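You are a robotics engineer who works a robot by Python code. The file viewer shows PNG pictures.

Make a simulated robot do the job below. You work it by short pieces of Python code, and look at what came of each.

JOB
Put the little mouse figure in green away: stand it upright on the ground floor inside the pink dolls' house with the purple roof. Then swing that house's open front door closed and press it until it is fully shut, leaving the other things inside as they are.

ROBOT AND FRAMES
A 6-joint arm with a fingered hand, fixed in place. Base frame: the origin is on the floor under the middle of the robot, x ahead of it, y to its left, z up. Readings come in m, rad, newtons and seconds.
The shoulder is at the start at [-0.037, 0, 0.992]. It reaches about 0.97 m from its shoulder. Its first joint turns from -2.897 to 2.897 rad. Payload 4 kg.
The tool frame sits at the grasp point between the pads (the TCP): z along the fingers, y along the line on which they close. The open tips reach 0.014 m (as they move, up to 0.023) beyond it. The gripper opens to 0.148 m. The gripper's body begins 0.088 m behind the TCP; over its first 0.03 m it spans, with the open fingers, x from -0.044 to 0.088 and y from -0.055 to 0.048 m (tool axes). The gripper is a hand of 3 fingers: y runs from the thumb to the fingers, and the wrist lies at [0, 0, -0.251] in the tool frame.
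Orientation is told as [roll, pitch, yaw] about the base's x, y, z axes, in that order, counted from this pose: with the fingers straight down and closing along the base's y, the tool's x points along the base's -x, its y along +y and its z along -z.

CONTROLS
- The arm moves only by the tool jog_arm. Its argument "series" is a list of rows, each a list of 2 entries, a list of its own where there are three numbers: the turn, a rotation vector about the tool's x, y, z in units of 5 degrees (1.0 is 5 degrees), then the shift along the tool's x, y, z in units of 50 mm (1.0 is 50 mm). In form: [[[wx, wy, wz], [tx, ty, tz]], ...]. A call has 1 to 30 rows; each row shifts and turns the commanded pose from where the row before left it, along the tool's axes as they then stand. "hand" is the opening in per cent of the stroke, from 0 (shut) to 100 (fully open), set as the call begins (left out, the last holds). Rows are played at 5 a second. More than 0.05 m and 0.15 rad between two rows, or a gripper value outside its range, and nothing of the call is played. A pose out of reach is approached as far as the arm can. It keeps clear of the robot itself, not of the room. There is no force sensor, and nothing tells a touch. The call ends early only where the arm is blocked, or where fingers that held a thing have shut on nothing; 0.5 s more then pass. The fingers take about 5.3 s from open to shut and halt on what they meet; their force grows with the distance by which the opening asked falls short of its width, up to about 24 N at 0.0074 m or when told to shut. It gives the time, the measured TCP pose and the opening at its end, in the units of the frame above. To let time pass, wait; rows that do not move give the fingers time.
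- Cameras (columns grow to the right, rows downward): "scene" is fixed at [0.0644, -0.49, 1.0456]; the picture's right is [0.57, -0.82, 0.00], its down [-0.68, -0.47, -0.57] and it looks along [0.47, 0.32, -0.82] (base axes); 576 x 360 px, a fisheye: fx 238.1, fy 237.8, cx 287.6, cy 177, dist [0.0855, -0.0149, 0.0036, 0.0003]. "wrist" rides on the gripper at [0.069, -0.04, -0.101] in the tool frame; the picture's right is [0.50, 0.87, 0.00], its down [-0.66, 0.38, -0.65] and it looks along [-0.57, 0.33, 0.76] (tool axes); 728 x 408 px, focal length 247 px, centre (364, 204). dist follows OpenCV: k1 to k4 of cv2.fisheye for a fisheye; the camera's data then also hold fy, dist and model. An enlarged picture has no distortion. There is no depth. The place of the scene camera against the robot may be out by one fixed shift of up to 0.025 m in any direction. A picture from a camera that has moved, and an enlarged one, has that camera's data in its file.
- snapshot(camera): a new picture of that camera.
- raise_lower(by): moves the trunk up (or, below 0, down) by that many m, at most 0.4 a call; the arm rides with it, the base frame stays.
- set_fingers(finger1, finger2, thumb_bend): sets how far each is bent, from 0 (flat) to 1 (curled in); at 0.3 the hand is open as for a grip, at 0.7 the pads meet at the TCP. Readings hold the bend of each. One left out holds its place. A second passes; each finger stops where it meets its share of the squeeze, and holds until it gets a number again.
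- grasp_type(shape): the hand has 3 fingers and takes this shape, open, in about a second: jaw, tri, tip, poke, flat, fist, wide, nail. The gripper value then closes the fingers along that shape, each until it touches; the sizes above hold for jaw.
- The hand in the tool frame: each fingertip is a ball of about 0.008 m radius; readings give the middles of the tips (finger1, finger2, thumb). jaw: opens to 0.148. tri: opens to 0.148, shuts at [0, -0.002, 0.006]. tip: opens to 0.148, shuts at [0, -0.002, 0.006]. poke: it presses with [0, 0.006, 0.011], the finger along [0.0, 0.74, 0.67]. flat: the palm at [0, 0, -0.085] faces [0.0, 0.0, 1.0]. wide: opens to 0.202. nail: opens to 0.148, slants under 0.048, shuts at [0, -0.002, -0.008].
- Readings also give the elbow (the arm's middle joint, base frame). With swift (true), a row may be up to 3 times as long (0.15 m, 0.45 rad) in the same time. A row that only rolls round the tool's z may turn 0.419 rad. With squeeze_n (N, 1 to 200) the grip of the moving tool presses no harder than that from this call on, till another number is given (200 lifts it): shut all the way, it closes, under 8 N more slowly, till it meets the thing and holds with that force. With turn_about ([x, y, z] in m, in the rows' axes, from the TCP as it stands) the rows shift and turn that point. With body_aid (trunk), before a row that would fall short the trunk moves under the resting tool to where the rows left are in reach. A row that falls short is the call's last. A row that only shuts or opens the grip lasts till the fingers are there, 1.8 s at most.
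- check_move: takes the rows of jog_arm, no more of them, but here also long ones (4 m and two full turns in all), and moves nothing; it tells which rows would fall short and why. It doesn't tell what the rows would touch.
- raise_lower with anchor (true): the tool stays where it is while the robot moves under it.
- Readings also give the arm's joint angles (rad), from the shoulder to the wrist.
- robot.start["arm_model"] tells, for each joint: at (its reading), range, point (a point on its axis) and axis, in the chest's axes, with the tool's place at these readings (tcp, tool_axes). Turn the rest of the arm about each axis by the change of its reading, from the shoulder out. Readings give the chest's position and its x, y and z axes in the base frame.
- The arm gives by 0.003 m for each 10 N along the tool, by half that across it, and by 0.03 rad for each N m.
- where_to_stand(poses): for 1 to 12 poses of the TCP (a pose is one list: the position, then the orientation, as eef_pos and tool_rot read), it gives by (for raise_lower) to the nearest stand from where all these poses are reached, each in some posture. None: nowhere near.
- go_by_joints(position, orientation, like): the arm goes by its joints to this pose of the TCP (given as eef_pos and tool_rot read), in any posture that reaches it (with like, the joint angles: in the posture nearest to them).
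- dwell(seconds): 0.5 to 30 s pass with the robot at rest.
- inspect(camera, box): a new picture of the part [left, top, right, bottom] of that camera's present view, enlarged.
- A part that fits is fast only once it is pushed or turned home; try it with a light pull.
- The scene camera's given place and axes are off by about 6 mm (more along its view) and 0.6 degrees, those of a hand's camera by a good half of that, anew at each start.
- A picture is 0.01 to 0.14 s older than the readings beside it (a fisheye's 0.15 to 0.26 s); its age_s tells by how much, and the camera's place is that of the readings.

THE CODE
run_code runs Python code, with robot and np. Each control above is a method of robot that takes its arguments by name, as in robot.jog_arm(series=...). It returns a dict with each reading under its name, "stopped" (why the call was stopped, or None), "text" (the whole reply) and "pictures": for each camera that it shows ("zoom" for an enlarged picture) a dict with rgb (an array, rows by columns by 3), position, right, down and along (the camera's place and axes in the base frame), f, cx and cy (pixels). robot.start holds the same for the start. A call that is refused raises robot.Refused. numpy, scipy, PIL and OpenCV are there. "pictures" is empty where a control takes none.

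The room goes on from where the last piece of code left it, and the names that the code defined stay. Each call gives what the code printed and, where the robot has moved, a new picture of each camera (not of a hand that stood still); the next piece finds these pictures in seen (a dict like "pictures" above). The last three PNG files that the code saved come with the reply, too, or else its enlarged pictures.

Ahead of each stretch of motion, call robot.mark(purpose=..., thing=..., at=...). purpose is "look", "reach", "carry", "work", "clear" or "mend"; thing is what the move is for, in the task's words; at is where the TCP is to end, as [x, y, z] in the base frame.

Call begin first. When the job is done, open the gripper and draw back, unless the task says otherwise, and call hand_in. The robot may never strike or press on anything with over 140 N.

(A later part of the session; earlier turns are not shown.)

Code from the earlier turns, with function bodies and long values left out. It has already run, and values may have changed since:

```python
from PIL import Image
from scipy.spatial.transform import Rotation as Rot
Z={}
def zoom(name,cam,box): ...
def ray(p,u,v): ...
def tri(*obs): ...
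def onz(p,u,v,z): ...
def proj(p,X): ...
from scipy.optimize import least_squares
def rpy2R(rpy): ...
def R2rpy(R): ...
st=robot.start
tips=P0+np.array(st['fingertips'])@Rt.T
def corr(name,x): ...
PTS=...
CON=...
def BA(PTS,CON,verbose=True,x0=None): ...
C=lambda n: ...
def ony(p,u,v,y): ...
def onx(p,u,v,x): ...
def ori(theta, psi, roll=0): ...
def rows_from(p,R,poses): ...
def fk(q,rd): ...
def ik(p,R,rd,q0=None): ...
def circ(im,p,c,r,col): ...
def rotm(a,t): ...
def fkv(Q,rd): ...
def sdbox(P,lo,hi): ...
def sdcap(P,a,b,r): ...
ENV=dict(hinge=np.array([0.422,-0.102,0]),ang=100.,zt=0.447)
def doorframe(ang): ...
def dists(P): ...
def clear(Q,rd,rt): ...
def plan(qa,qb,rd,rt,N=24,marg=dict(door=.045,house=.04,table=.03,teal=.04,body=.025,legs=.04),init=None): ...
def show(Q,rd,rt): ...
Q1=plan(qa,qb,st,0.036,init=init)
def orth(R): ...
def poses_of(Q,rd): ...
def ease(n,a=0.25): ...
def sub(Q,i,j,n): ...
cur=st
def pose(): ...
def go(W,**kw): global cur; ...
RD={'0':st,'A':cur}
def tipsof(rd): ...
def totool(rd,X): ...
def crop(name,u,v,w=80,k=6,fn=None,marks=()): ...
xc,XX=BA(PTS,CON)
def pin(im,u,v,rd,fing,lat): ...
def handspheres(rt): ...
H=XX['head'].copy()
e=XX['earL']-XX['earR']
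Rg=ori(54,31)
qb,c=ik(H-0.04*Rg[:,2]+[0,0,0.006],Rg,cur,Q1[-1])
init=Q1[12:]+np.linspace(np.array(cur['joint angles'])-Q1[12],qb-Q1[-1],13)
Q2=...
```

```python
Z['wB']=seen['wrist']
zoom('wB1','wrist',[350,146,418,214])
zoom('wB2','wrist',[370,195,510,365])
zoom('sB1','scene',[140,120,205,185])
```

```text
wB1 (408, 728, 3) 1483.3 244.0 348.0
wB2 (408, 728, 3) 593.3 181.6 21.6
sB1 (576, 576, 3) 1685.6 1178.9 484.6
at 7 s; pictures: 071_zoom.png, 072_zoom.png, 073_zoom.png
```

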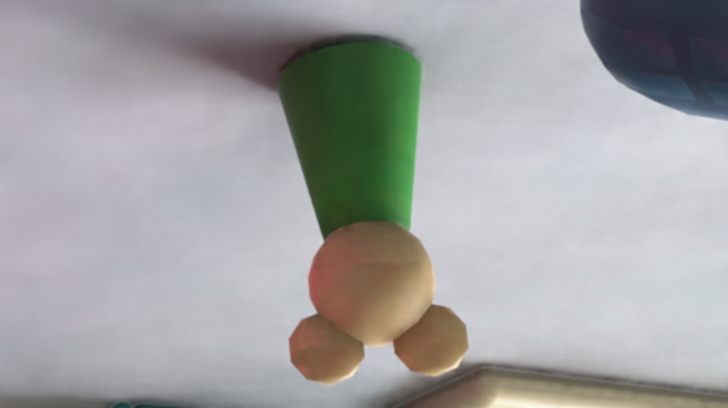

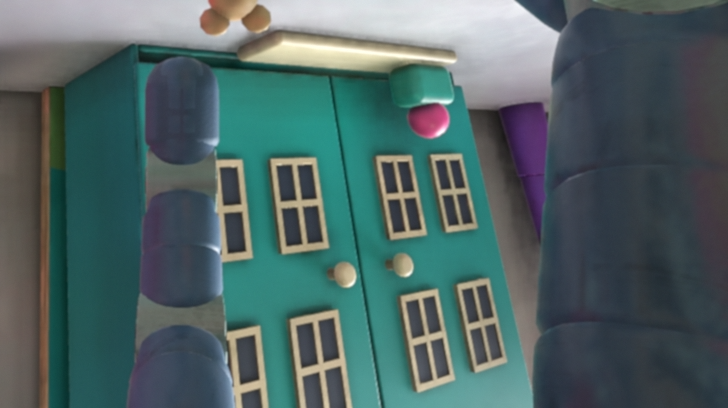

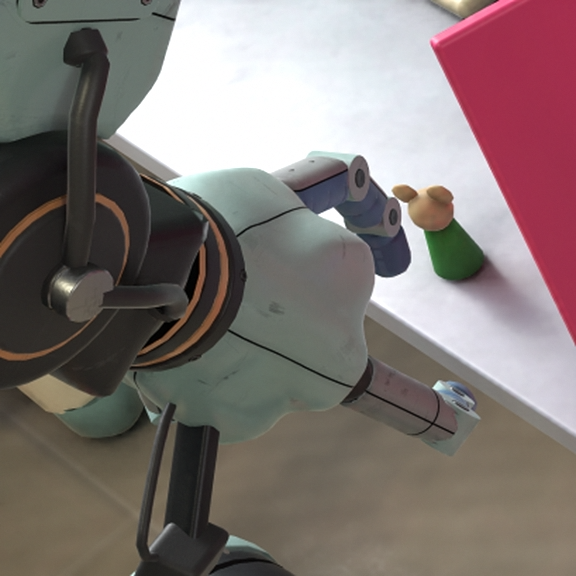

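```python
PTS['head'].append(('wB1',371.5,283));PTS['earL'].append(('wB1',431,340));PTS['earR'].append(('wB1',327,349));PTS['base'].append(('wB1',350,71))
PTS['ball'].append(('wB2',428.5,120));PTS['doorB'].append(('wB',38,37))
PTS.update({'tk1':[('s6',404,184),('wB2',345,274)],'tk2':[('s6',383,174),('wB2',403,265)],'f2B':[('sB1',392,256),('wB2',182,90)]})
CON['f2B']=(*tipsof(RD['B'])[1],0.003)
xc,XX=BA(PTS,CON)
for k,r_ in (('f1','0'),('th','0'),('thA','A'),('f2B','B')): print(k,totool(RD[r_],XX[k]).round(4))
H=XX['head'];p=C('wB1');dep=(H-p['position'])@p['along'];print('head r',63/p['f']*dep,'ear r',36/p['f']*dep,'neck r',43/p['f']*dep,'base r',71/p['f']*((XX['base']-p['position'])@p['along']))
zoom('wB3','wrist',[0,20,140,220]);zoom('wB4','wrist',[0,240,140,408])
crop('sB1',385,220,80)
Image.fromarray(Z['wB3']['rgb']).save('a.png');Image.fromarray(Z['wB4']['rgb']).save('b.png')
```

```text
cost 19.273449347994244 x [ 0.003   0.0151  0.0094 -0.0048 -0.0114 -0.0003  0.0018  0.      0.0127 -0.0069 -0.0001 -0.0024] sd [0.0019 0.0018 0.0022 0.0027 0.0027 0.0022 0.0015 0.0014 0.0014 0.0025 0.002  0.0017]
tablecorner [ 0.2713 -0.4479  0.4374] [0.0023 0.0017 0.0062] [('s8', 0.2, 1.2), ('w4', 0.2, 0.5)]
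knob [ 0.4085 -0.2958  0.5687] [0.0022 0.0014 0.0015] [('s2', 0.3, 1.2), ('w2', -0.0, 0.1), ('wA2', 0.1, 0.5)]
upFL [ 0.433  -0.105   0.5982] [0.0025 0.0018 0.0015] [('s2', 0.3, -1.3), ('w2', 0.6, -0.3), ('wA2', -0.3, -0.6)]
winTL [ 0.4187 -0.3252  0.7111] [0.003  0.0024 0.0021] [('s2', -1.0, 1.1), ('w2', -0.6, 0.8)]
winTR [ 0.4234 -0.3782  0.7098] [0.003  0.0019 0.0021] [('s2', -0.3, 0.3), ('w2', -0.2, 0.2)]
winBL [ 0.4191 -0.3244  0.6458] [0.0031 0.0024 0.0028] [('s2', -0.6, 1.0), ('w2', -0.4, 0.7)]
winBR [ 0.4189 -0.379   0.6462] [0.0033 0.002  0.0029] [('s2', -0.4, 0.6), ('w2', -0.3, 0.4)]
gfFL [ 0.4287 -0.104   0.4558] [0.0028 0.0019 0.002 ] [('s5', -2.0, 0.7), ('wA6', -0.2, -0.1), ('w2', -0.4, 0.3)]
rdBL [ 0.4175 -0.2713  0.4747] [0.0036 0.0029 0.0049] [('s2', -0.1, 0.2), ('w2', -0.0, 0.2)]
tile [ 0.1806 -0.3297  0.    ] [0.0031 0.002  0.002 ] [('s8', -0.5, -1.6), ('w4', -0.4, -0.6)]
leg [ 0.2928 -0.4301 -0.    ] [0.0031 0.002  0.002 ] [('s8', -0.4, -1.9), ('w4', -0.3, -0.7)]
skirt [ 0.6503 -0.5164 -0.    ] [0.0039 0.0025 0.002 ] [('s7', 0.6, -1.3), ('w1', 0.3, -0.8)]
f1 [ 0.2033 -0.461   0.76  ] [0.0015 0.0014 0.0018] [('s7', 0.1, -0.5), ('wf1', -0.0, -0.1)]
th [ 0.2746 -0.5857  0.7605] [0.0019 0.0015 0.0025] [('s9', 6.6, -0.7), ('wth', 0.4, -0.2)]
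head [0.3105 0.1232 0.4868] [0.002  0.0013 0.0016] [('s4', 2.1, 0.2), ('wA5', 0.5, 0.2), ('wB1', 0.1, 0.0)]
earL [0.3059 0.1299 0.497 ] [0.002  0.0014 0.0016] [('s4', 3.0, 0.4), ('wA5', 0.4, 0.1), ('wB1', 0.2, 0.1)]
earR [0.3146 0.1163 0.497 ] [0.002  0.0013 0.0016] [('s4', 1.2, -0.4), ('wA5', 0.7, 0.7), ('wB1', -0.2, -0.4)]
base [0.3105 0.1238 0.4499] [0.0021 0.0015 0.0019] [('s4', 2.0, 3.0), ('wA5', -0.3, -1.1), ('wB1', 0.7, 1.1)]
dlegFL [ 0.4826 -0.1352  0.4571] [0.0035 0.0018 0.0024] [('sA2', 0.5, 0.6), ('wA6', 0.1, 0.2)]
dtabFL [ 0.4807 -0.1272  0.4873] [0.0033 0.0018 0.0021] [('sA2', -0.2, -0.2), ('wA6', -0.1, -0.1)]
doorB [ 0.255  -0.0725  0.47  ] [0.0016 0.0011 0.0018] [('s1', -0.3, 0.3), ('wA1', -0.1, 0.0), ('wB', 0.0, 0.0)]
ball [0.4478 0.4169 0.5092] [0.0034 0.0045 0.002 ] [('s6', 0.0, -0.3), ('wA1', 0.3, -0.1), ('wB2', -0.2, -0.0)]
tpipA [ 0.192  -0.2462  0.6342] [0.0019 0.0011 0.0019] [('sA1', -0.1, -0.2), ('wA3', -0.0, -0.0)]
tdipA [ 0.1877 -0.2297  0.6023] [0.002  0.0012 0.0026] [('sA1', -0.1, -1.1), ('wA3', 0.0, -0.1)]
thA [ 0.1918 -0.2203  0.5823] [0.002  0.0013 0.0031] [('sA1', -2.5, -2.9), ('wA3', -0.1, -0.2)]
st1 [ 0.4271 -0.1123  0.454 ] [0.0034 0.002  0.0027] [('s5', 0.5, 0.6), ('wA6', 0.1, 0.2)]
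st2 [ 0.4273 -0.1243  0.459 ] [0.0034 0.0019 0.0026] [('s5', 0.6, 0.8), ('wA6', 0.1, 0.3)]
st3 [ 0.4274 -0.1361  0.4638] [0.0033 0.0018 0.0025] [('s5', 0.2, 0.2), ('wA6', 0.0, 0.1)]
wallB [ 0.4284 -0.0988  0.4513] [0.0035 0.0021 0.0028] [('s5', 0.7, 0.8), ('wA6', 0.2, 0.3)]
upT [ 0.4335 -0.1038  0.5989] [0.0026 0.0016 0.0015] [('sA3', -0.3, -0.2), ('wA8', -0.1, -0.1)]
upB [ 0.433  -0.1045  0.5946] [0.0026 0.0016 0.0015] [('sA3', 0.2, 0.1), ('wA8', 0.0, 0.0)]
tk1 [0.4683 0.3183 0.6152] [0.0032 0.003  0.0016] [('s6', -0.5, -0.1), ('wB2', -0.2, -0.1)]
tk2 [0.4676 0.3789 0.6158] [0.0032 0.0034 0.0016] [('s6', -0.7, -0.0), ('wB2', -0.2, -0.1)]
f2B [0.2615 0.0658 0.5366] [0.0019 0.0014 0.0015] [('sB1', -3.7, -1.1), ('wB2', -0.3, -0.1)]
f1 [0.0724 0.0418 0.0058]
th [ 0.0011 -0.0829  0.0053]
thA [-0.0014 -0.038   0.0111]
f2B [-0.0325  0.0195  0.0069]
head r 0.009795850887278657 ear r 0.0055976290784449465 neck r 0.006686056954809242 base r 0.011592483117355914
wB3 (408, 728, 3) 504.3 742.6 375.4
wB4 (408, 728, 3) 600.4 884.0 -87.4
at 7 s; pictures: sB1_c.png, a.png, b.png
```

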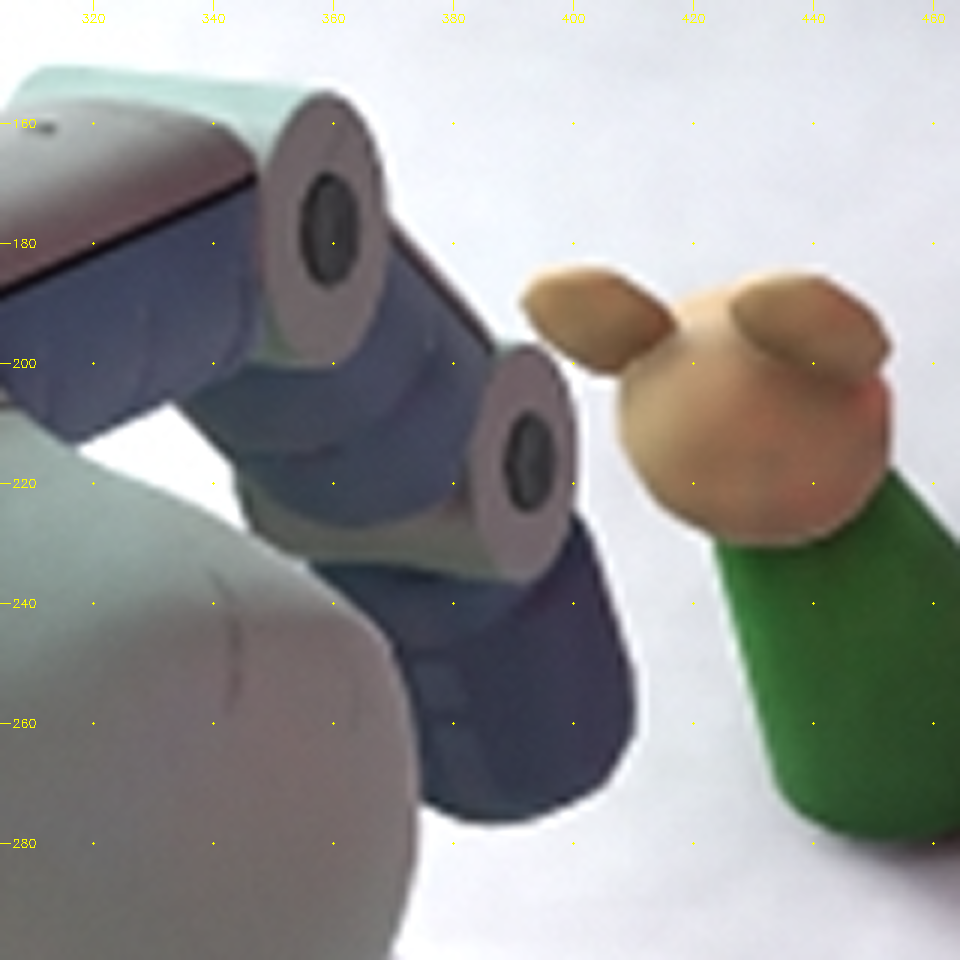

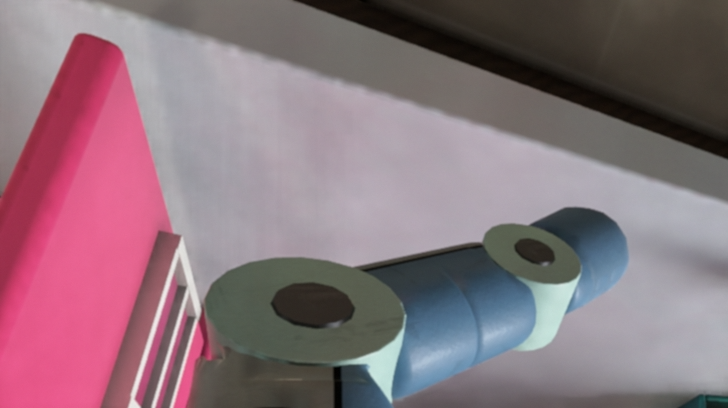

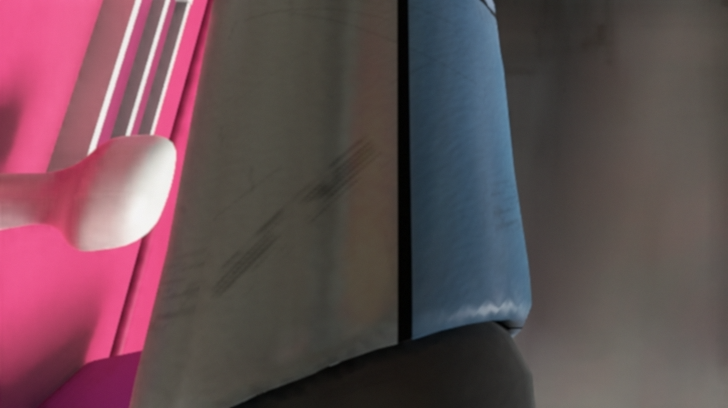

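```python
from scipy.spatial.transform import Slerp
def bez(ctrl,s):
    c=[np.array(x,float) for x in ctrl]
    while len(c)>1: c=[a+(b-a)*s for a,b in zip(c[:-1],c[1:])]
    return c[0]
def curve(ctrl,Ra,Rb,n,g=lambda s:s):
    sl=Slerp([0,1],Rot.from_matrix([Ra,Rb]))
    return [(bez(ctrl,s),sl(float(np.clip(g(s),0,1))).as_matrix()) for s in ease(n)]
def qpath(W):
    q=None;Q=[]
    for p,R in W:
        q,c=ik(p,R,cur,q);Q.append(q)
    return np.array(Q)
TH,PS=55,32.5
Rg=ori(TH,PS);Pg=H-0.005*Rg[:,2]
pre=Pg-0.02*Rg[:,2]
p,R=pose()
W=curve([p,p+[0.025,0.032,-0.002],pre-0.025*Rg[:,2],pre],R,Rg,10,g=lambda s:s**1.3)
show(qpath(W),cur,0.033)
S=handspheres(0.031)
print([round(float(min((sdcap(a+S[:,:3]@b.T,H-[0,0,.03],H+[0,0,.006],0.013)-S[:,3]))),3) for a,b in W])
chk=robot.check_move(series=rows_from(p,R,W+[(Pg,Rg)]))['text'];print(chk)
if chk.startswith('every'):
    robot.mark(purpose='reach',thing='little mouse figure in green',at=Pg.round(4).tolist())
    go(W,hand=32);RD['C']=cur
```

```text
0 [ 0.14  1.2   2.48 -0.45 -1.18 -1.43] [0.234 0.052 0.523] th 32 psi 39 wr [ 0.131 -0.031  0.736] {'door': 0.038, 'table': 0.055, 'body': 0.038}
1 [ 0.11  1.21  2.47 -0.44 -1.21 -1.42] [0.24  0.06  0.522] th 33 psi 38 wr [ 0.133 -0.024  0.732] {'door': 0.038, 'table': 0.051, 'body': 0.038}
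2 [ 0.08  1.23  2.45 -0.43 -1.26 -1.41] [0.249 0.07  0.521] th 35 psi 37 wr [ 0.133 -0.017  0.725] {'door': 0.04, 'table': 0.047, 'body': 0.037}
3 [ 0.05  1.26  2.43 -0.42 -1.31 -1.4 ] [0.257 0.079 0.519] th 38 psi 36 wr [ 0.133 -0.011  0.717] {'door': 0.04, 'table': 0.043, 'body': 0.035}
4 [ 0.03  1.29  2.41 -0.42 -1.37 -1.4 ] [0.265 0.088 0.517] th 41 psi 35 wr [ 0.131 -0.007  0.706] {'door': 0.039, 'table': 0.04, 'body': 0.033}
5 [ 0.01  1.32  2.38 -0.42 -1.44 -1.4 ] [0.272 0.095 0.514] th 44 psi 34 wr [ 0.129 -0.003  0.694] {'door': 0.036, 'table': 0.037, 'body': 0.03}
6 [ 0.    1.36  2.34 -0.42 -1.5  -1.41] [0.279 0.102 0.511] th 47 psi 34 wr [ 0.126 -0.001  0.68 ] {'door': 0.029, 'table': 0.034, 'body': 0.028}
7 [-0.01  1.41  2.3  -0.43 -1.57 -1.41] [0.286 0.107 0.506] th 51 psi 33 wr [0.123 0.001 0.664] {'door': 0.023, 'table': 0.029, 'body': 0.025}
8 [-0.01  1.44  2.27 -0.44 -1.62 -1.42] [0.291 0.111 0.503] th 54 psi 33 wr [0.121 0.002 0.651] {'door': 0.019, 'table': 0.026, 'body': 0.023}
9 [-0.01  1.46  2.25 -0.45 -1.64 -1.43] [0.293 0.112 0.501] th 55 psi 33 wr [0.12  0.002 0.645] {'door': 0.017, 'table': 0.024, 'body': 0.022}
[0.064, 0.055, 0.044, 0.035, 0.027, 0.021, 0.016, 0.011, 0.009, 0.007]
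every row is in reach
fingertips at the last pose, as now bent (base frame): [[0.284, 0.145, 0.471], [0.33, 0.135, 0.518], [0.32, 0.089, 0.471]]
time: 9.7
eef_pos: [0.2916, 0.1118, 0.5021]
tool_rot: [0.618, -0.792, -0.222]
grip_width: 0.0478
shape: jaw
bend: [0.58, 0.58, 0.57]
fingertips: [[0.0271, 0.0157, 0.0064], [-0.0272, 0.0146, 0.0058], [-0.0005, -0.0318, 0.0059]]
joint angles: [-0.005, 1.461, 0.0, 2.248, -0.45, -1.642, -1.428]
elbow: [0.3333, 0.0015, 0.9219]
joints allow a turn about the tool's z of: [4.363, -1.571]
trunk travel left (down, up): [-0.141, 0.176]
chest position: [-0.0666, 0.0, 0.9977]
chest axes: [[0.9799, 0.0, -0.1993], [0.0, 1.0, 0.0], [0.1993, 0.0, 0.9799]]
err [-0.0016 -0.0004  0.0009] [-0.13 -0.17 -0.12]
at 10 s; pictures: scene, wrist
```

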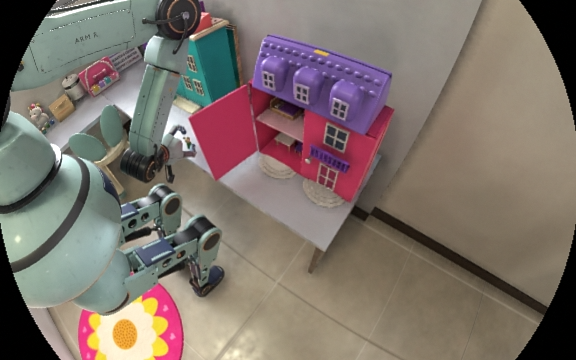

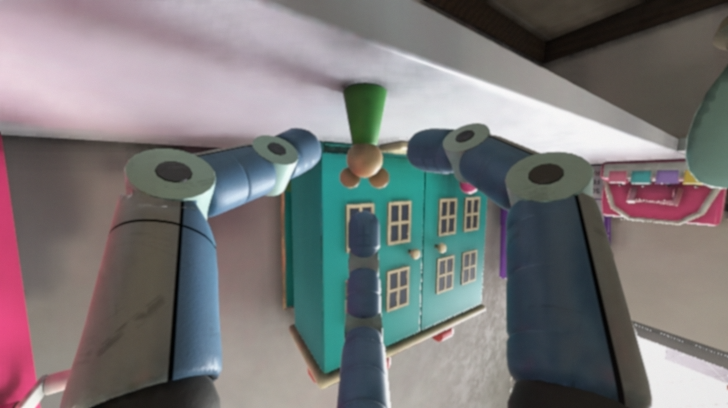

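```python
Z['wC']=seen['wrist']
zoom('wC1','wrist',[300,75,430,195])
zoom('wC2','wrist',[340,180,500,320])
zoom('sC1','scene',[158,118,202,162])
```

```text
wC1 (408, 728, 3) 840.5 360.6 438.6
wC2 (408, 728, 3) 720.4 200.8 69.9
sC1 (576, 576, 3) 2148.8 1331.1 651.2
at 10 s; pictures: 079_zoom.png, 080_zoom.png, 081_zoom.png
```

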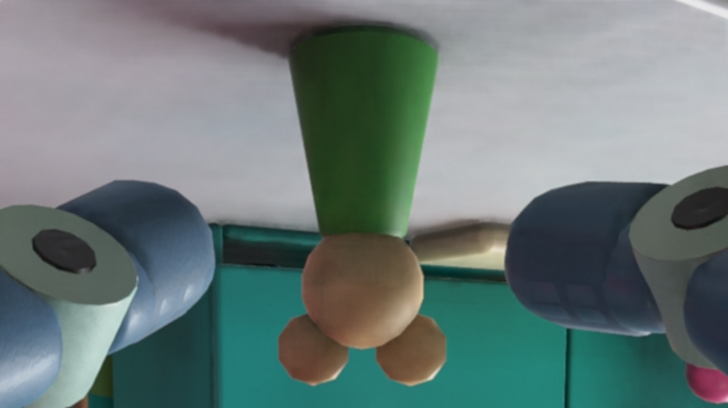

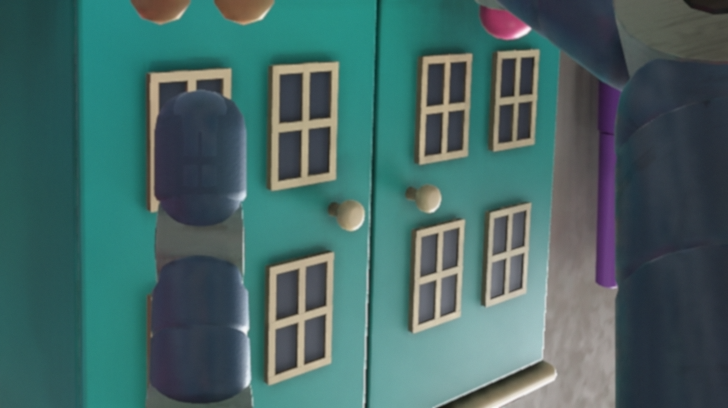

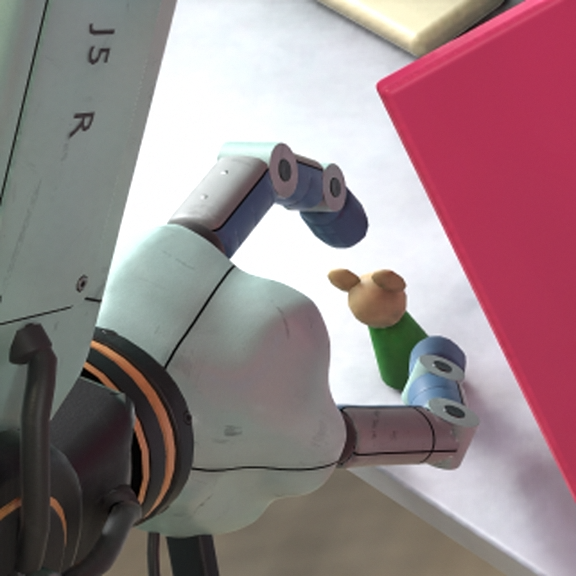

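```python
PTS['head']+=[('wC1',362.5,287),('sC1',377,299)];PTS['earL'].append(('wC1',411,350));PTS['earR'].append(('wC1',313.5,350));PTS['base'].append(('wC1',364,48))
PTS['tk1'].append(('wC2',350,215));PTS['tk2'].append(('wC2',428,198))
PTS['f2C']=[('sC1',342,222),('wC2',201,133)];CON['f2C']=(*tipsof(RD['C'])[1],0.003)
PTS['thC']=[('sC1',437,358),('wC1',140,245)];CON['thC']=(*tipsof(RD['C'])[2],0.003)
xc,XX=BA(PTS,CON,verbose=False,x0=xc);print(xc.round(4))
for n in ('head','earL','earR','base','tk1','tk2','f2C','thC','st3','upB','gfFL','dlegFL','doorB'):
    print(n,XX[n].round(4),totool(cur,XX[n]).round(4),[(im,*(proj(C(im),XX[n])[0]-[u,w]).round(1).tolist()) for im,u,w in PTS[n]])
H=XX['head']
for n,rr in (('wC1',61),('wB1',63),('wA5',37)):
    p=C(n);print(n,rr/p['f']*((H-p['position'])@p['along']))
for n in ('wC1','sC1'):
    im=Z[n]['rgb'].copy()
    for t in tipsof(cur): circ(im,C(n),t,0.008,(0,255,0))
    circ(im,C(n),H,0.0098,(255,0,0));Image.fromarray(im).save(n+'.png')
```

```text
[ 0.0044  0.0142  0.0083 -0.0044 -0.0106  0.0008  0.0002 -0.0003  0.0143 -0.0072 -0.0013 -0.0007]
head [0.3134 0.1232 0.4854] [-0.0013 -0.0015  0.0297] [('s4', 1.6, -0.7), ('wA5', 0.6, 1.1), ('wB1', 1.1, -1.2), ('wC1', -0.3, 0.1), ('sC1', 1.9, -0.0)]
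earL [0.3089 0.1298 0.4955] [-0.0044  0.0094  0.0236] [('s4', 2.9, -0.6), ('wA5', 0.0, 0.9), ('wB1', 0.2, -1.5), ('wC1', 0.0, 0.3)]
earR [0.3176 0.1164 0.4955] [-0.0124 -0.0044  0.0238] [('s4', 0.8, -1.7), ('wA5', 0.6, 1.9), ('wB1', 0.9, -1.6), ('wC1', -0.4, 0.1)]
base [0.3135 0.1235 0.4483] [ 0.0251 -0.0164  0.0511] [('s4', 2.0, 2.6), ('wA5', -0.9, -0.9), ('wB1', 0.0, -0.3), ('wC1', 0.2, 0.3)]
tk1 [0.4716 0.3178 0.6144] [-0.1714  0.188   0.1507] [('s6', -0.5, -0.3), ('wB2', -0.3, -0.4), ('wC2', 0.0, 0.2)]
tk2 [0.4717 0.3795 0.6147] [-0.1622  0.2428  0.1775] [('s6', -0.7, -0.5), ('wB2', -0.3, -1.0), ('wC2', -0.0, 0.5)]
f2C [0.3143 0.1236 0.5226] [-0.0283  0.0137  0.0092] [('sC1', -2.0, 0.4), ('wC2', -0.1, 0.0)]
thC [0.3059 0.0844 0.482 ] [ 0.0003 -0.0356  0.0095] [('sC1', 2.4, 5.7), ('wC1', 0.2, 0.2)]
st3 [ 0.4301 -0.1368  0.4618] [-0.1046 -0.2674  0.0104] [('s5', 0.2, 0.2), ('wA6', 0.0, 0.1)]
upB [ 0.4356 -0.1053  0.5931] [-0.197  -0.1874 -0.0472] [('sA3', 0.2, 0.1), ('wA8', 0.0, 0.0)]
gfFL [ 0.4315 -0.1046  0.4538] [-0.0949 -0.2425  0.03  ] [('s5', -1.9, 0.6), ('wA6', -0.2, -0.0), ('w2', -0.4, 0.2)]
dlegFL [ 0.4854 -0.1361  0.4552] [-0.1377 -0.2818  0.0528] [('sA2', 0.6, 0.7), ('wA6', 0.1, 0.2)]
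doorB [ 0.2571 -0.0733  0.4687] [ 0.0188 -0.1698 -0.0858] [('s1', -0.6, 0.5), ('wA1', -0.3, -0.0), ('wB', 0.0, 0.1)]
wC1 0.009870352282766979
wB1 0.009841464889250773
wA5 0.009896671854114794
at 10 s; pictures: wC1.png, sC1.png
```

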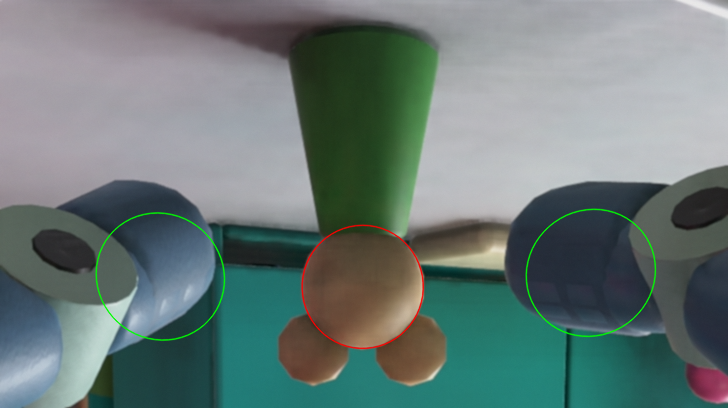

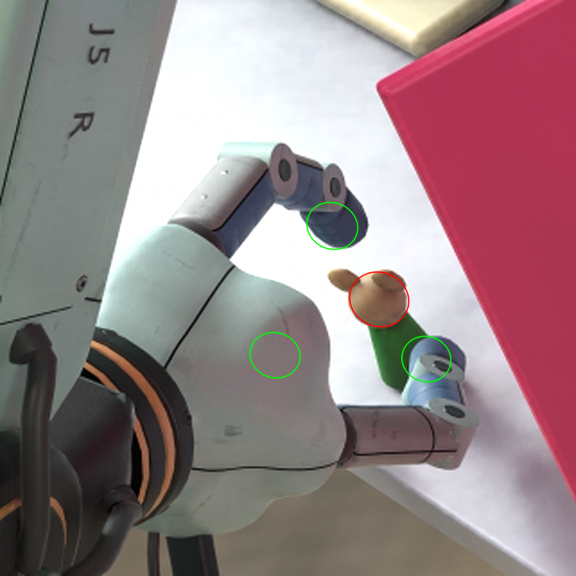

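```python
zoom('wC3','wrist',[100,110,330,240]);zoom('wC4','wrist',[400,110,630,240])
Image.fromarray(Z['wC3']['rgb']).save('a.png');Image.fromarray(Z['wC4']['rgb']).save('b.png');crop('sC1',360,285,160,3)
```

```text
wC3 (408, 728, 3) 775.9 831.6 295.0
wC4 (408, 728, 3) 775.9 -109.9 295.0
at 10 s; pictures: a.png, b.png, sC1_c.png
```

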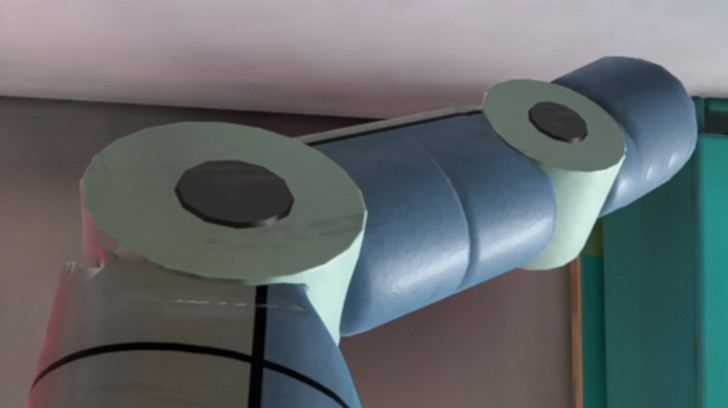

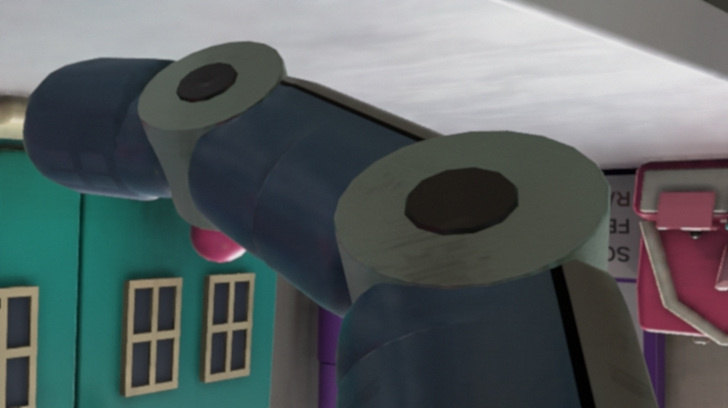

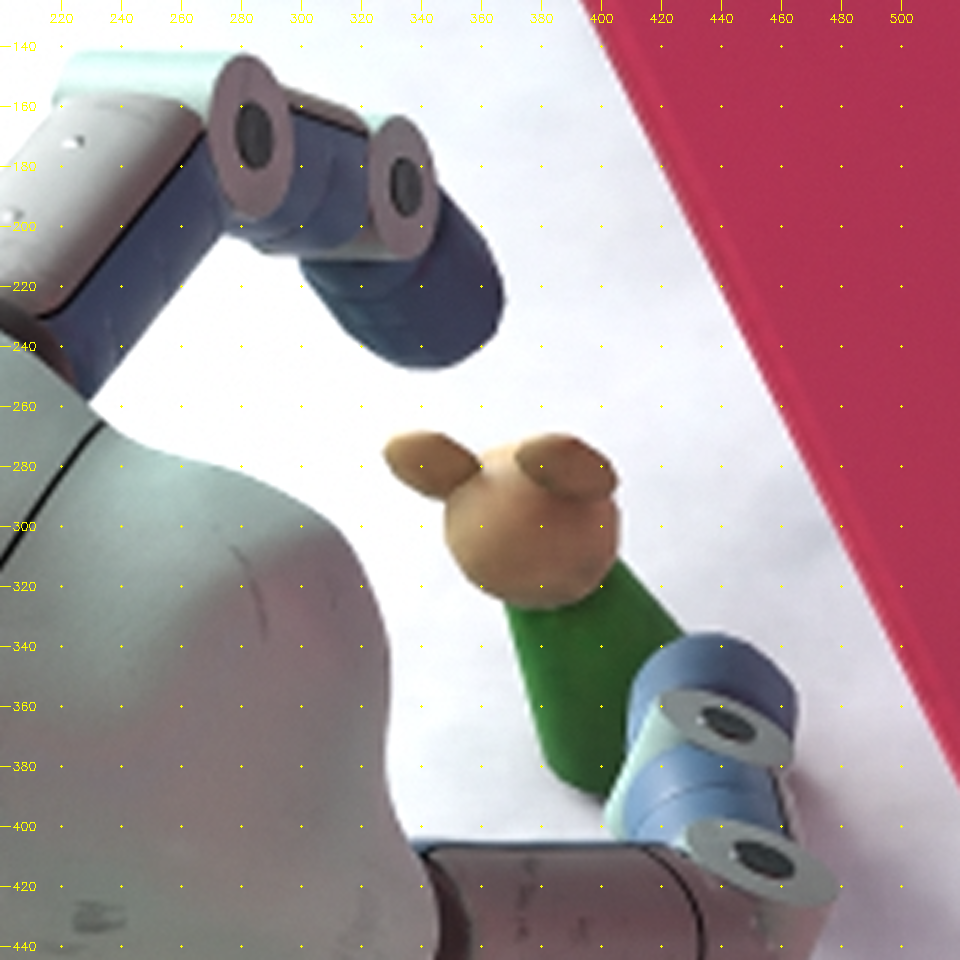

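```python
PINS=[('wC3',234,192,'C','t','pip',1),('sC1',454,410,'C','t','pip',-1),('wC3',558,121,'C','t','dip',1),('sC1',442,365,'C','t','dip',-1),
('wC4',462,200,'C','1','pip',1),('wC4',207,80,'C','1','dip',1),('sC1',285,170,'C','2','pip',1),('sC1',335,187,'C','2','dip',1),
('wA3',202,217,'A','t','pip',1),('sA1',490,399,'A','t','pip',1),('wA3',543,135,'A','t','dip',1),('sA1',462,433,'A','t','dip',1),
('wA4',491,226,'A','1','pip',1),('sA1',147,475,'A','1','pip',1),('wA4',233,95,'A','1','dip',1),('sB1',359.5,177.5,'B','2','pip',1),('sB1',393,216,'B','2','dip',1),
('s7',357,233,'0','1','pip',1),('wf1',441,286,'0','1','pip',1),('s7',226,361,'0','1','dip',1),('wf1',360,112,'0','1','dip',1),('wth',296,283,'0','t','pip',1),('wth',366,107,'0','t','dip',1)]
FU={'t':(np.array([0,-1.,0]),np.array([1.,0,0])),'1':(np.array([.866,.5,0]),np.array([.5,-.866,0])),'2':(np.array([-.866,.5,0]),np.array([-.5,-.866,0]))}
for k in ('f1','th','thA','f2B','f2C','thC','tpipA','tdipA','upFL'): PTS.pop(k,None);CON.pop(k,None)
def isscene(p): return np.allclose(p['position'],[0.0644,-0.49,1.0456],atol=1e-3)
def owner(im):
    p=Z[im]
    if isscene(p): return None
    return min(RD,key=lambda k:np.linalg.norm(totool(RD[k],p['position'])-[0.069,-0.04,-0.101]))
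def BA2(PTS,CON,sf=0.02,sp=0.0005,show=()):
    names=list(PTS);ks=list(RD)
    key=lambda o:({'B':'A'}.get(o[3],o[3]),'t' if o[4]=='t' else 'f',o[5])
    pk=sorted({key(o) for o in PINS});lk=sorted({k[1:] for k in pk})
    ims={o[0] for n in names for o in PTS[n]}|{o[0] for o in PINS};own={im:owner(im) for im in ims}
    X0=[XX[n] if n in XX else tri(*[(C(o[0]),o[1],o[2]) for o in PTS[n]])[0] for n in names]
    n1=14;n2=n1+6*len(ks);n3=n2+2*len(pk);n4=n3+len(lk)
    def cams(v):
        D=dict(zip(ks,v[n1:n2].reshape(-1,6)));cc={}
        for im in ims:
            p=corr(im,v[:12]);k=own[im]
            p['f']=p['f']*(1+(v[12] if k is None else v[13]))
            if k:
                dR=Rot.from_rotvec(D[k][3:]).as_matrix();e=np.array(RD[k]['eef_pos'])
                p['position']=e+D[k][:3]+dR@(p['position']-e)
                for a in ('right','down','along'): p[a]=dR@p[a]
            cc[im]=p
        return D,cc
    def res(v):
        D,cc=cams(v)
        out=[v[:14]/np.array([.015]*3+[.01]*3+[.003,.003,.007]+[.006]*3+[sf,sf]),(v[n1:n2].reshape(-1,6)/np.array([sp]*3+[.001]*3)).ravel()]
        PP=dict(zip(pk,v[n2:n3].reshape(-1,2)));LL=dict(zip(lk,v[n3:n4]))
        for o in PINS:
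            k=key(o);u,n=FU[o[4]];t=u*PP[k][0]+[0,0,PP[k][1]]+n*LL[k[1:]]*o[6];rd=RD[o[3]];d=D[o[3]]
            X=np.array(rd['eef_pos'])+d[:3]+Rot.from_rotvec(d[3:]).as_matrix()@rpy2R(rd['tool_rot'])@t
            p=cc[o[0]];out.append((proj(p,X)[0]-o[1:3])/(p['f']*0.0004/((X-p['position'])@p['along'])))
        for n,Xi in zip(names,v[n4:].reshape(-1,3)):
            for (im,u,w) in PTS[n]: out.append((proj(cc[im],Xi)[0]-[u,w])/max(1.0,cc[im]['f']*0.0008))
            if n in CON: out.append([(Xi[k]-CON[n][k])/CON[n][3] for k in range(3) if CON[n][k] is not None])
        return np.concatenate(out)
    v0=np.r_[xc,0,0,np.zeros(6*len(ks)),np.ravel([[.06,-.045] if k[2]=='pip' else [.05,-.012] for k in pk]),[.01]*len(lk),np.ravel(X0)]
    s=least_squares(res,v0,loss='soft_l1',x_scale=0.01,max_nfev=30);v=s.x
    sd=np.sqrt(np.diag(np.linalg.inv(s.jac.T@s.jac)));D,cc=cams(v);X=dict(zip(names,v[n4:].reshape(-1,3)))
    print('cost',round(s.cost,1),v[:14].round(4),'sd',sd[:14].round(4));print({k:d.round(4) for k,d in D.items()})
    print(dict(zip(pk,v[n2:n3].reshape(-1,2).round(4).tolist())),dict(zip(lk,v[n3:n4].round(4).tolist())))
    for n in show: i=names.index(n);print(n,X[n].round(4),sd[n4+3*i:n4+3*i+3].round(4),'tool',totool(cur,X[n]-D[ks[-1]][:3]).round(4))
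    return v,X
sh=('head','base','st3','upB','gfFL','dlegFL','doorB')
va,Xa=BA2(PTS,CON,sf=0.0001,show=sh)
vb,Xb=BA2(PTS,CON,sf=0.02,show=sh)
```

```text
cost 22.9 [ 0.0004  0.0139  0.0065 -0.0012 -0.0065  0.0017 -0.0003 -0.0017  0.0139 -0.0077 -0.0022 -0.0026  0.     -0.    ] sd [0.0016 0.0022 0.0021 0.0028 0.0024 0.0022 0.0016 0.0015 0.0012 0.0028 0.002  0.0024 0.0001 0.0001]
{'0': array([-0.0001,  0.0002,  0.0001, -0.0002,  0.    , -0.0005]), 'A': array([ 0.0001, -0.0008, -0.    ,  0.0005, -0.0002,  0.001 ]), 'B': array([ 0.0002,  0.0003, -0.0002, -0.0002,  0.0003, -0.0003]), 'C': array([-0.0002, -0.    ,  0.0001,  0.0002, -0.    ,  0.    ])}
{('0', 'f', 'dip'): [0.0774, -0.0114], ('0', 'f', 'pip'): [0.066, -0.0436], ('0', 't', 'dip'): [0.0823, -0.0098], ('0', 't', 'pip'): [0.0694, -0.0428], ('A', 'f', 'dip'): [0.0506, -0.0089], ('A', 'f', 'pip'): [0.0585, -0.0412], ('A', 't', 'dip'): [0.0475, -0.0095], ('A', 't', 'pip'): [0.0636, -0.0406], ('C', 'f', 'dip'): [0.0449, -0.0039], ('C', 'f', 'pip'): [0.0552, -0.0369], ('C', 't', 'dip'): [0.0435, -0.0075], ('C', 't', 'pip'): [0.0615, -0.0377]} {('f', 'dip'): 0.0102, ('f', 'pip'): 0.011, ('t', 'dip'): 0.007, ('t', 'pip'): 0.0081}
head [0.3134 0.1225 0.4841] [0.0013 0.0016 0.0015] tool [-0.0005 -0.0028  0.0303]
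base [0.3133 0.1227 0.4472] [0.0014 0.0017 0.0016] tool [ 0.0259 -0.0176  0.0515]
st3 [ 0.4291 -0.1388  0.4623] [0.0018 0.0022 0.0021] tool [-0.1047 -0.2689  0.0088]
upB [ 0.4343 -0.1073  0.5932] [0.0014 0.0021 0.0015] tool [-0.1965 -0.1889 -0.0489]
gfFL [ 0.4311 -0.1064  0.4538] [0.0019 0.0023 0.0021] tool [-0.095  -0.2441  0.0291]
dlegFL [ 0.4848 -0.1379  0.4555] [0.002  0.0022 0.0021] tool [-0.1378 -0.2832  0.0516]
doorB [ 0.2574 -0.0742  0.4671] [0.0011 0.0018 0.0018] tool [ 0.0195 -0.1715 -0.0848]
cost 21.7 [-0.0006  0.0127  0.0101 -0.002  -0.008   0.0014 -0.0005 -0.0014  0.0137 -0.0071 -0.0011 -0.002   0.0076  0.0018] sd [0.0017 0.0027 0.0032 0.003  0.0028 0.0022 0.0018 0.0016 0.0013 0.0028 0.0026 0.0023 0.0055 0.0047]
{'0': array([-0.0001,  0.0002,  0.0001,  0.0001,  0.0001, -0.0002]), 'A': array([-0.    , -0.0005,  0.    ,  0.0004, -0.0003,  0.0008]), 'B': array([ 0.0002,  0.0003, -0.0003, -0.0004,  0.0003, -0.0004]), 'C': array([-0.0001, -0.0001,  0.0001,  0.0001, -0.    , -0.    ])}
{('0', 'f', 'dip'): [0.0772, -0.012], ('0', 'f', 'pip'): [0.0657, -0.0441], ('0', 't', 'dip'): [0.0822, -0.0101], ('0', 't', 'pip'): [0.0693, -0.0431], ('A', 'f', 'dip'): [0.0505, -0.0095], ('A', 'f', 'pip'): [0.0585, -0.0417], ('A', 't', 'dip'): [0.0474, -0.0099], ('A', 't', 'pip'): [0.0636, -0.0409], ('C', 'f', 'dip'): [0.0448, -0.0044], ('C', 'f', 'pip'): [0.0551, -0.0374], ('C', 't', 'dip'): [0.0435, -0.0079], ('C', 't', 'pip'): [0.0614, -0.0381]} {('f', 'dip'): 0.0102, ('f', 'pip'): 0.011, ('t', 'dip'): 0.0069, ('t', 'pip'): 0.0081}
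head [0.313  0.1222 0.4844] [0.0013 0.0017 0.0016] tool [-0.0005 -0.0028  0.0297]
base [0.3129 0.1224 0.4475] [0.0015 0.0018 0.0017] tool [ 0.0259 -0.0176  0.0509]
st3 [ 0.4288 -0.1382  0.4622] [0.0019 0.0022 0.0022] tool [-0.1043 -0.2683  0.0088]
upB [ 0.434  -0.107   0.5931] [0.0014 0.0021 0.0015] tool [-0.1962 -0.1885 -0.0489]
gfFL [ 0.4309 -0.1059  0.4537] [0.0019 0.0023 0.0021] tool [-0.0946 -0.2436  0.0293]
dlegFL [ 0.4842 -0.1374  0.4554] [0.0021 0.0022 0.0022] tool [-0.1373 -0.2826  0.0515]
doorB [ 0.2572 -0.0741  0.4675] [0.0011 0.0019 0.0018] tool [ 0.0195 -0.1711 -0.0852]
at 10 s; pictures: none, as the robot has not moved
```

```python
p,R=pose()
tgt=p+R@(np.array([0.5,0.866,0])*-0.0005+np.array([.866,-.5,0])*0.0005+[0,0,0.0243])
robot.mark(purpose='reach',thing='little mouse figure in green',at=tgt.round(4).tolist())
go(curve([p,tgt],R,R,5),hand=27);RD['D']=cur
zoom('wD1','wrist',[300,95,430,235]);zoom('sD1','scene',[166,120,206,160])
print(totool(cur,H),totool(cur,Xa['head']))
```

```text
time: 11.0
eef_pos: [0.3098, 0.1215, 0.4861]
tool_rot: [0.621, -0.789, -0.223]
grip_width: 0.04
shape: jaw
bend: [0.59, 0.59, 0.6]
fingertips: [[0.0238, 0.0136, 0.0063], [-0.0239, 0.0134, 0.0062], [-0.0003, -0.0274, 0.0051]]
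joint angles: [-0.047, 1.468, 0.0, 2.18, -0.414, -1.595, -1.382]
elbow: [0.3317, 0.0185, 0.9207]
joints allow a turn about the tool's z of: [4.363, -1.571]
trunk travel left (down, up): [-0.141, 0.176]
chest position: [-0.0665, 0.0, 0.9977]
chest axes: [[0.9799, 0.0, -0.1993], [0.0, 1.0, 0.0], [0.1993, 0.0, 0.9799]]
err [ 0.0013 -0.0004 -0.0017] [0.16 0.14 0.06]
wD1 (408, 728, 3) 720.4 361.1 317.7
sD1 (576, 576, 3) 2148.8 1264.9 647.4
[-0.0017194   0.0004218   0.00364432] [-0.00091574 -0.00075194  0.00400303]
at 11 s; pictures: scene, wrist, 085_zoom.png, 086_zoom.png
```

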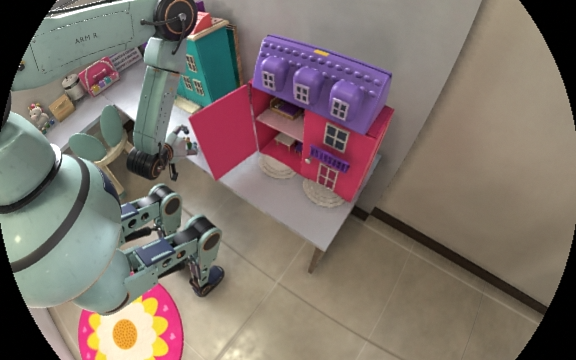

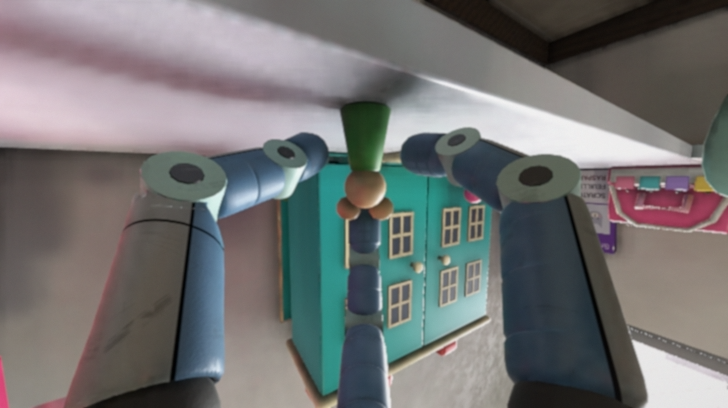

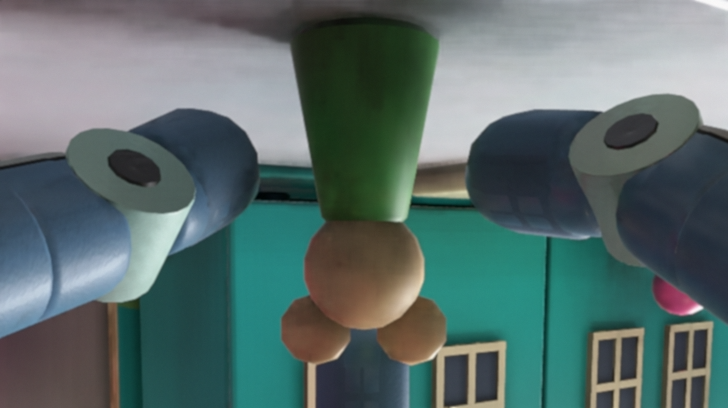

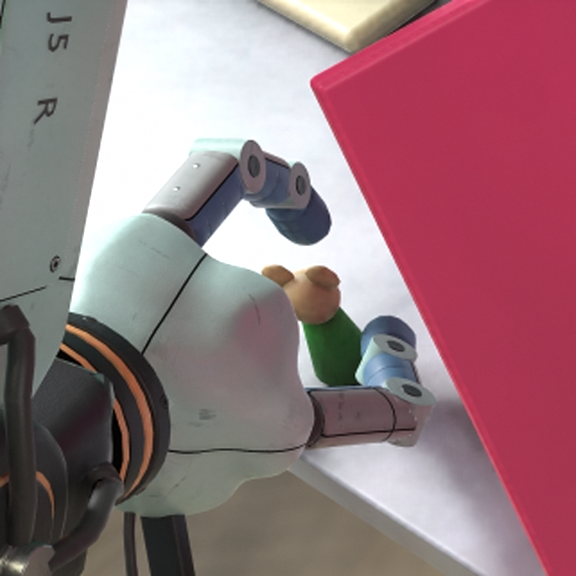

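```python
robot.mark(purpose='reach',thing='little mouse figure in green',at=[0.309,0.121,0.488])
t=(np.array([.866,-.5,0])*-0.001+[0,0,-0.002])/0.05
zr=[[0,0,0],[0,0,0]]
cur=robot.jog_arm(series=[[[0,0,0],t.tolist()]]+[zr]*6,hand=0,squeeze_n=4);print(cur['text']);RD['E']=cur
zoom('wE1','wrist',[300,95,430,235]);zoom('sE1','scene',[166,120,206,160])
```

```text
time: 12.7
eef_pos: [0.3083, 0.1213, 0.4892]
tool_rot: [0.621, -0.789, -0.223]
grip_width: 0.0163
shape: jaw
bend: [0.65, 0.65, 0.66]
fingertips: [[0.0151, 0.0096, 0.0059], [-0.0143, 0.0095, 0.0062], [0.0002, -0.0142, 0.0062]]
joint angles: [-0.045, 1.464, 0.0, 2.189, -0.414, -1.599, -1.384]
elbow: [0.3318, 0.018, 0.9183]
joints allow a turn about the tool's z of: [4.363, -1.571]
trunk travel left (down, up): [-0.141, 0.176]
chest position: [-0.0666, 0.0, 0.9977]
chest axes: [[0.9799, 0.0, -0.1993], [0.0, 1.0, 0.0], [0.1993, 0.0, 0.9799]]
wE1 (408, 728, 3) 720.4 361.1 317.7
sE1 (576, 576, 3) 2148.8 1264.9 647.4
at 13 s; pictures: scene, wrist, 089_zoom.png, 090_zoom.png
```

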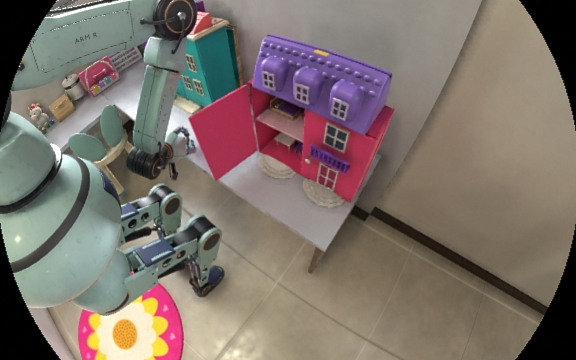

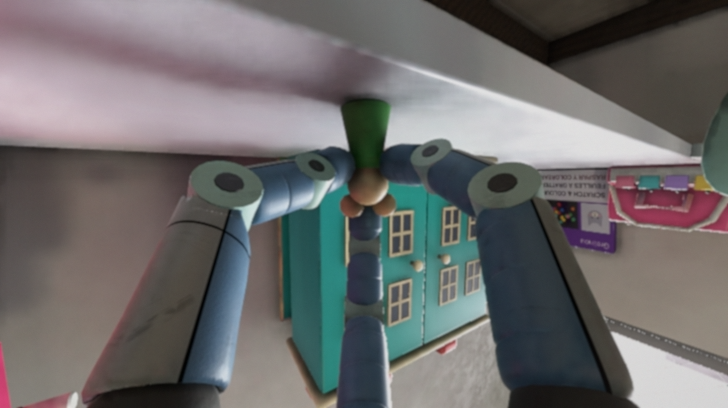

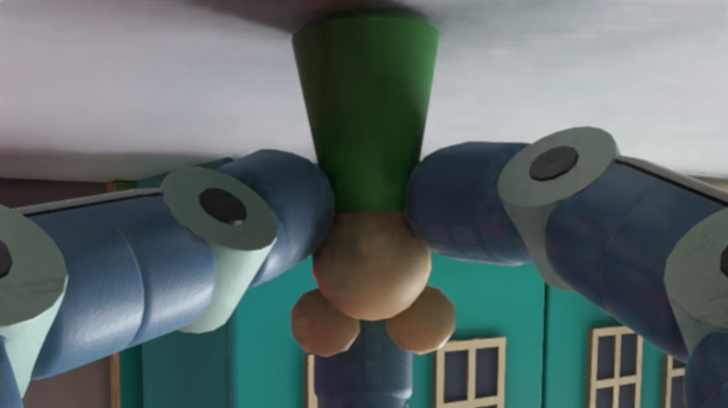

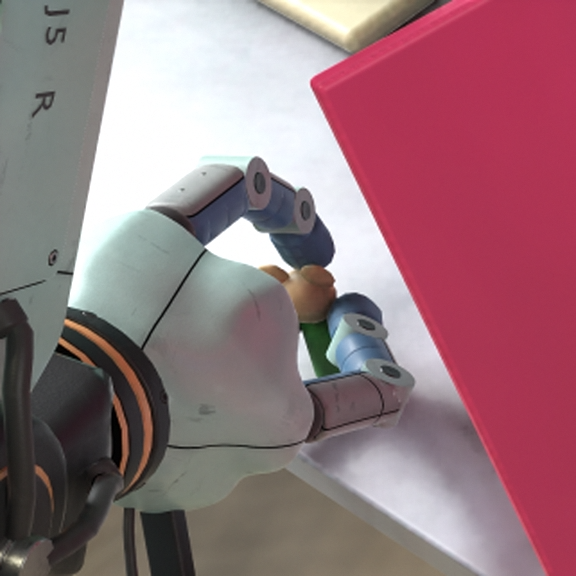

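```python
hs0=handspheres
def handspheres(rt): return np.r_[hs0(rt),[[0.024,-0.014,0.026,0.013],[0,0,0.006,0.015]]] if HOLD else hs0(rt)
HOLD=True
pE,RE=pose()
YP=-0.187
qa=np.array(cur['joint angles'])
ql,c=ik(pE+[-0.008,-0.006,0.035],ori(50,33),cur)
qe,c=ik(np.array([0.365,YP,0.522]),ori(55,2),cur,[0.7,1.3,0,2.1,-0.6,-1.4,-1.3]);print(qe,c)
qm,c=ik(np.array([0.18,-0.09,0.55]),ori(20,55),cur,[0.6,1.0,0,2.45,-0.8,-0.6,-1.8]);print(qm,c)
init=np.r_[np.linspace(ql,qm,11)[:-1],np.linspace(qm,qe,11)]
Q3=plan(ql,qe,cur,0.017,N=20,init=init,marg=dict(door=.035,house=.03,table=.03,teal=.04,body=.025,legs=.04));show(Q3,cur,0.017)
print(robot.check_move(series=rows_from(*pose(),poses_of(Q3,cur)))['text'])
```

```text
[ 0.64502479  1.29821407 -0.          2.09116984 -0.62757976 -1.3578746  -1.2125186 ] 2.4074851958308207e-22
[ 0.66158095  0.99775747 -0.          2.46923335 -0.84575955 -0.65218742 -1.93246827] 5.593767087041943e-19
0 [-0.05  1.33  2.33 -0.39 -1.52 -1.39] [0.3   0.115 0.524] th 50 psi 33 wr [0.139 0.011 0.685] {'door': 0.043, 'table': 0.023, 'body': 0.041}
1 [ 0.04  1.31  2.38 -0.47 -1.48 -1.4 ] [0.284 0.097 0.529] th 48 psi 35 wr [ 0.132 -0.009  0.698] {'door': 0.035, 'table': 0.028, 'body': 0.034}
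2 [ 0.13  1.29  2.42 -0.54 -1.43 -1.42] [0.268 0.078 0.532] th 45 psi 37 wr [ 0.124 -0.028  0.708] {'door': 0.034, 'table': 0.032, 'body': 0.028}
3 [ 0.23  1.28  2.44 -0.62 -1.37 -1.43] [0.252 0.059 0.534] th 43 psi 39 wr [ 0.118 -0.048  0.717] {'door': 0.035, 'table': 0.039, 'body': 0.025}
4 [ 0.32  1.27  2.46 -0.69 -1.3  -1.46] [0.237 0.04  0.535] th 41 psi 40 wr [ 0.111 -0.067  0.723] {'door': 0.035, 'table': 0.048, 'body': 0.025}
5 [ 0.42  1.26  2.47 -0.75 -1.23 -1.5 ] [0.224 0.021 0.535] th 40 psi 41 wr [ 0.104 -0.085  0.728] {'door': 0.037, 'table': 0.059, 'body': 0.025}
6 [ 0.51  1.25  2.47 -0.8  -1.18 -1.54] [0.212 0.002 0.536] th 39 psi 42 wr [ 0.095 -0.103  0.732] {'door': 0.042, 'table': 0.069, 'body': 0.025}
7 [ 0.6   1.25  2.47 -0.84 -1.14 -1.58] [ 0.201 -0.018  0.536] th 38 psi 41 wr [ 0.086 -0.118  0.734] {'door': 0.037, 'body': 0.025, 'legs': 0.064}
8 [ 0.69  1.25  2.47 -0.88 -1.11 -1.61] [ 0.193 -0.037  0.536] th 37 psi 39 wr [ 0.075 -0.133  0.735] {'door': 0.036, 'body': 0.025, 'legs': 0.056}
9 [ 0.76  1.26  2.46 -0.9  -1.1  -1.64] [ 0.187 -0.055  0.535] th 37 psi 36 wr [ 0.066 -0.145  0.735] {'door': 0.035, 'body': 0.025, 'legs': 0.049}
10 [ 0.82  1.26  2.46 -0.91 -1.1  -1.64] [ 0.185 -0.074  0.535] th 37 psi 33 wr [ 0.058 -0.156  0.735] {'door': 0.034, 'body': 0.026, 'legs': 0.046}
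11 [ 0.86  1.26  2.44 -0.92 -1.11 -1.62] [ 0.189 -0.091  0.535] th 38 psi 28 wr [ 0.053 -0.164  0.733] {'door': 0.034, 'body': 0.029, 'legs': 0.046}
12 [ 0.88  1.26  2.42 -0.91 -1.14 -1.58] [ 0.198 -0.106  0.535] th 39 psi 24 wr [ 0.054 -0.171  0.73 ] {'door': 0.034, 'body': 0.034, 'legs': 0.05}
13 [ 0.88  1.26  2.4  -0.9  -1.17 -1.54] [ 0.212 -0.12   0.536] th 41 psi 20 wr [ 0.059 -0.177  0.725] {'door': 0.036, 'table': 0.066, 'body': 0.041, 'legs': 0.057}
14 [ 0.86  1.26  2.37 -0.88 -1.21 -1.5 ] [ 0.23  -0.132  0.536] th 43 psi 17 wr [ 0.067 -0.181  0.72 ] {'door': 0.042, 'table': 0.052, 'body': 0.049, 'legs': 0.066}
15 [ 0.83  1.26  2.34 -0.85 -1.25 -1.46] [ 0.25  -0.142  0.536] th 45 psi 14 wr [ 0.078 -0.185  0.714] {'door': 0.041, 'table': 0.04, 'body': 0.059}
16 [ 0.8   1.26  2.3  -0.82 -1.29 -1.41] [ 0.272 -0.152  0.536] th 47 psi 11 wr [ 0.092 -0.188  0.706] {'door': 0.038, 'table': 0.035}
17 [ 0.76  1.27  2.26 -0.78 -1.32 -1.36] [ 0.295 -0.161  0.535] th 49 psi 9 wr [ 0.107 -0.19   0.698] {'door': 0.035, 'table': 0.033}
18 [ 0.72  1.27  2.21 -0.73 -1.34 -1.31] [ 0.318 -0.17   0.532] th 51 psi 6 wr [ 0.123 -0.192  0.688] {'door': 0.037, 'house': 0.069, 'table': 0.031}
19 [ 0.68  1.28  2.15 -0.68 -1.36 -1.26] [ 0.342 -0.179  0.528] th 53 psi 4 wr [ 0.141 -0.193  0.678] {'door': 0.039, 'house': 0.047, 'table': 0.028}
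20 [ 0.65  1.3   2.09 -0.63 -1.36 -1.21] [ 0.365 -0.187  0.522] th 55 psi 2 wr [ 0.16  -0.194  0.666] {'door': 0.041, 'house': 0.029, 'table': 0.021}
every row is in reach
fingertips at the last pose, as now bent (base frame): [[0.366, -0.172, 0.512], [0.381, -0.186, 0.532], [0.368, -0.199, 0.513]]
at 13 s; pictures: scene, wrist
```

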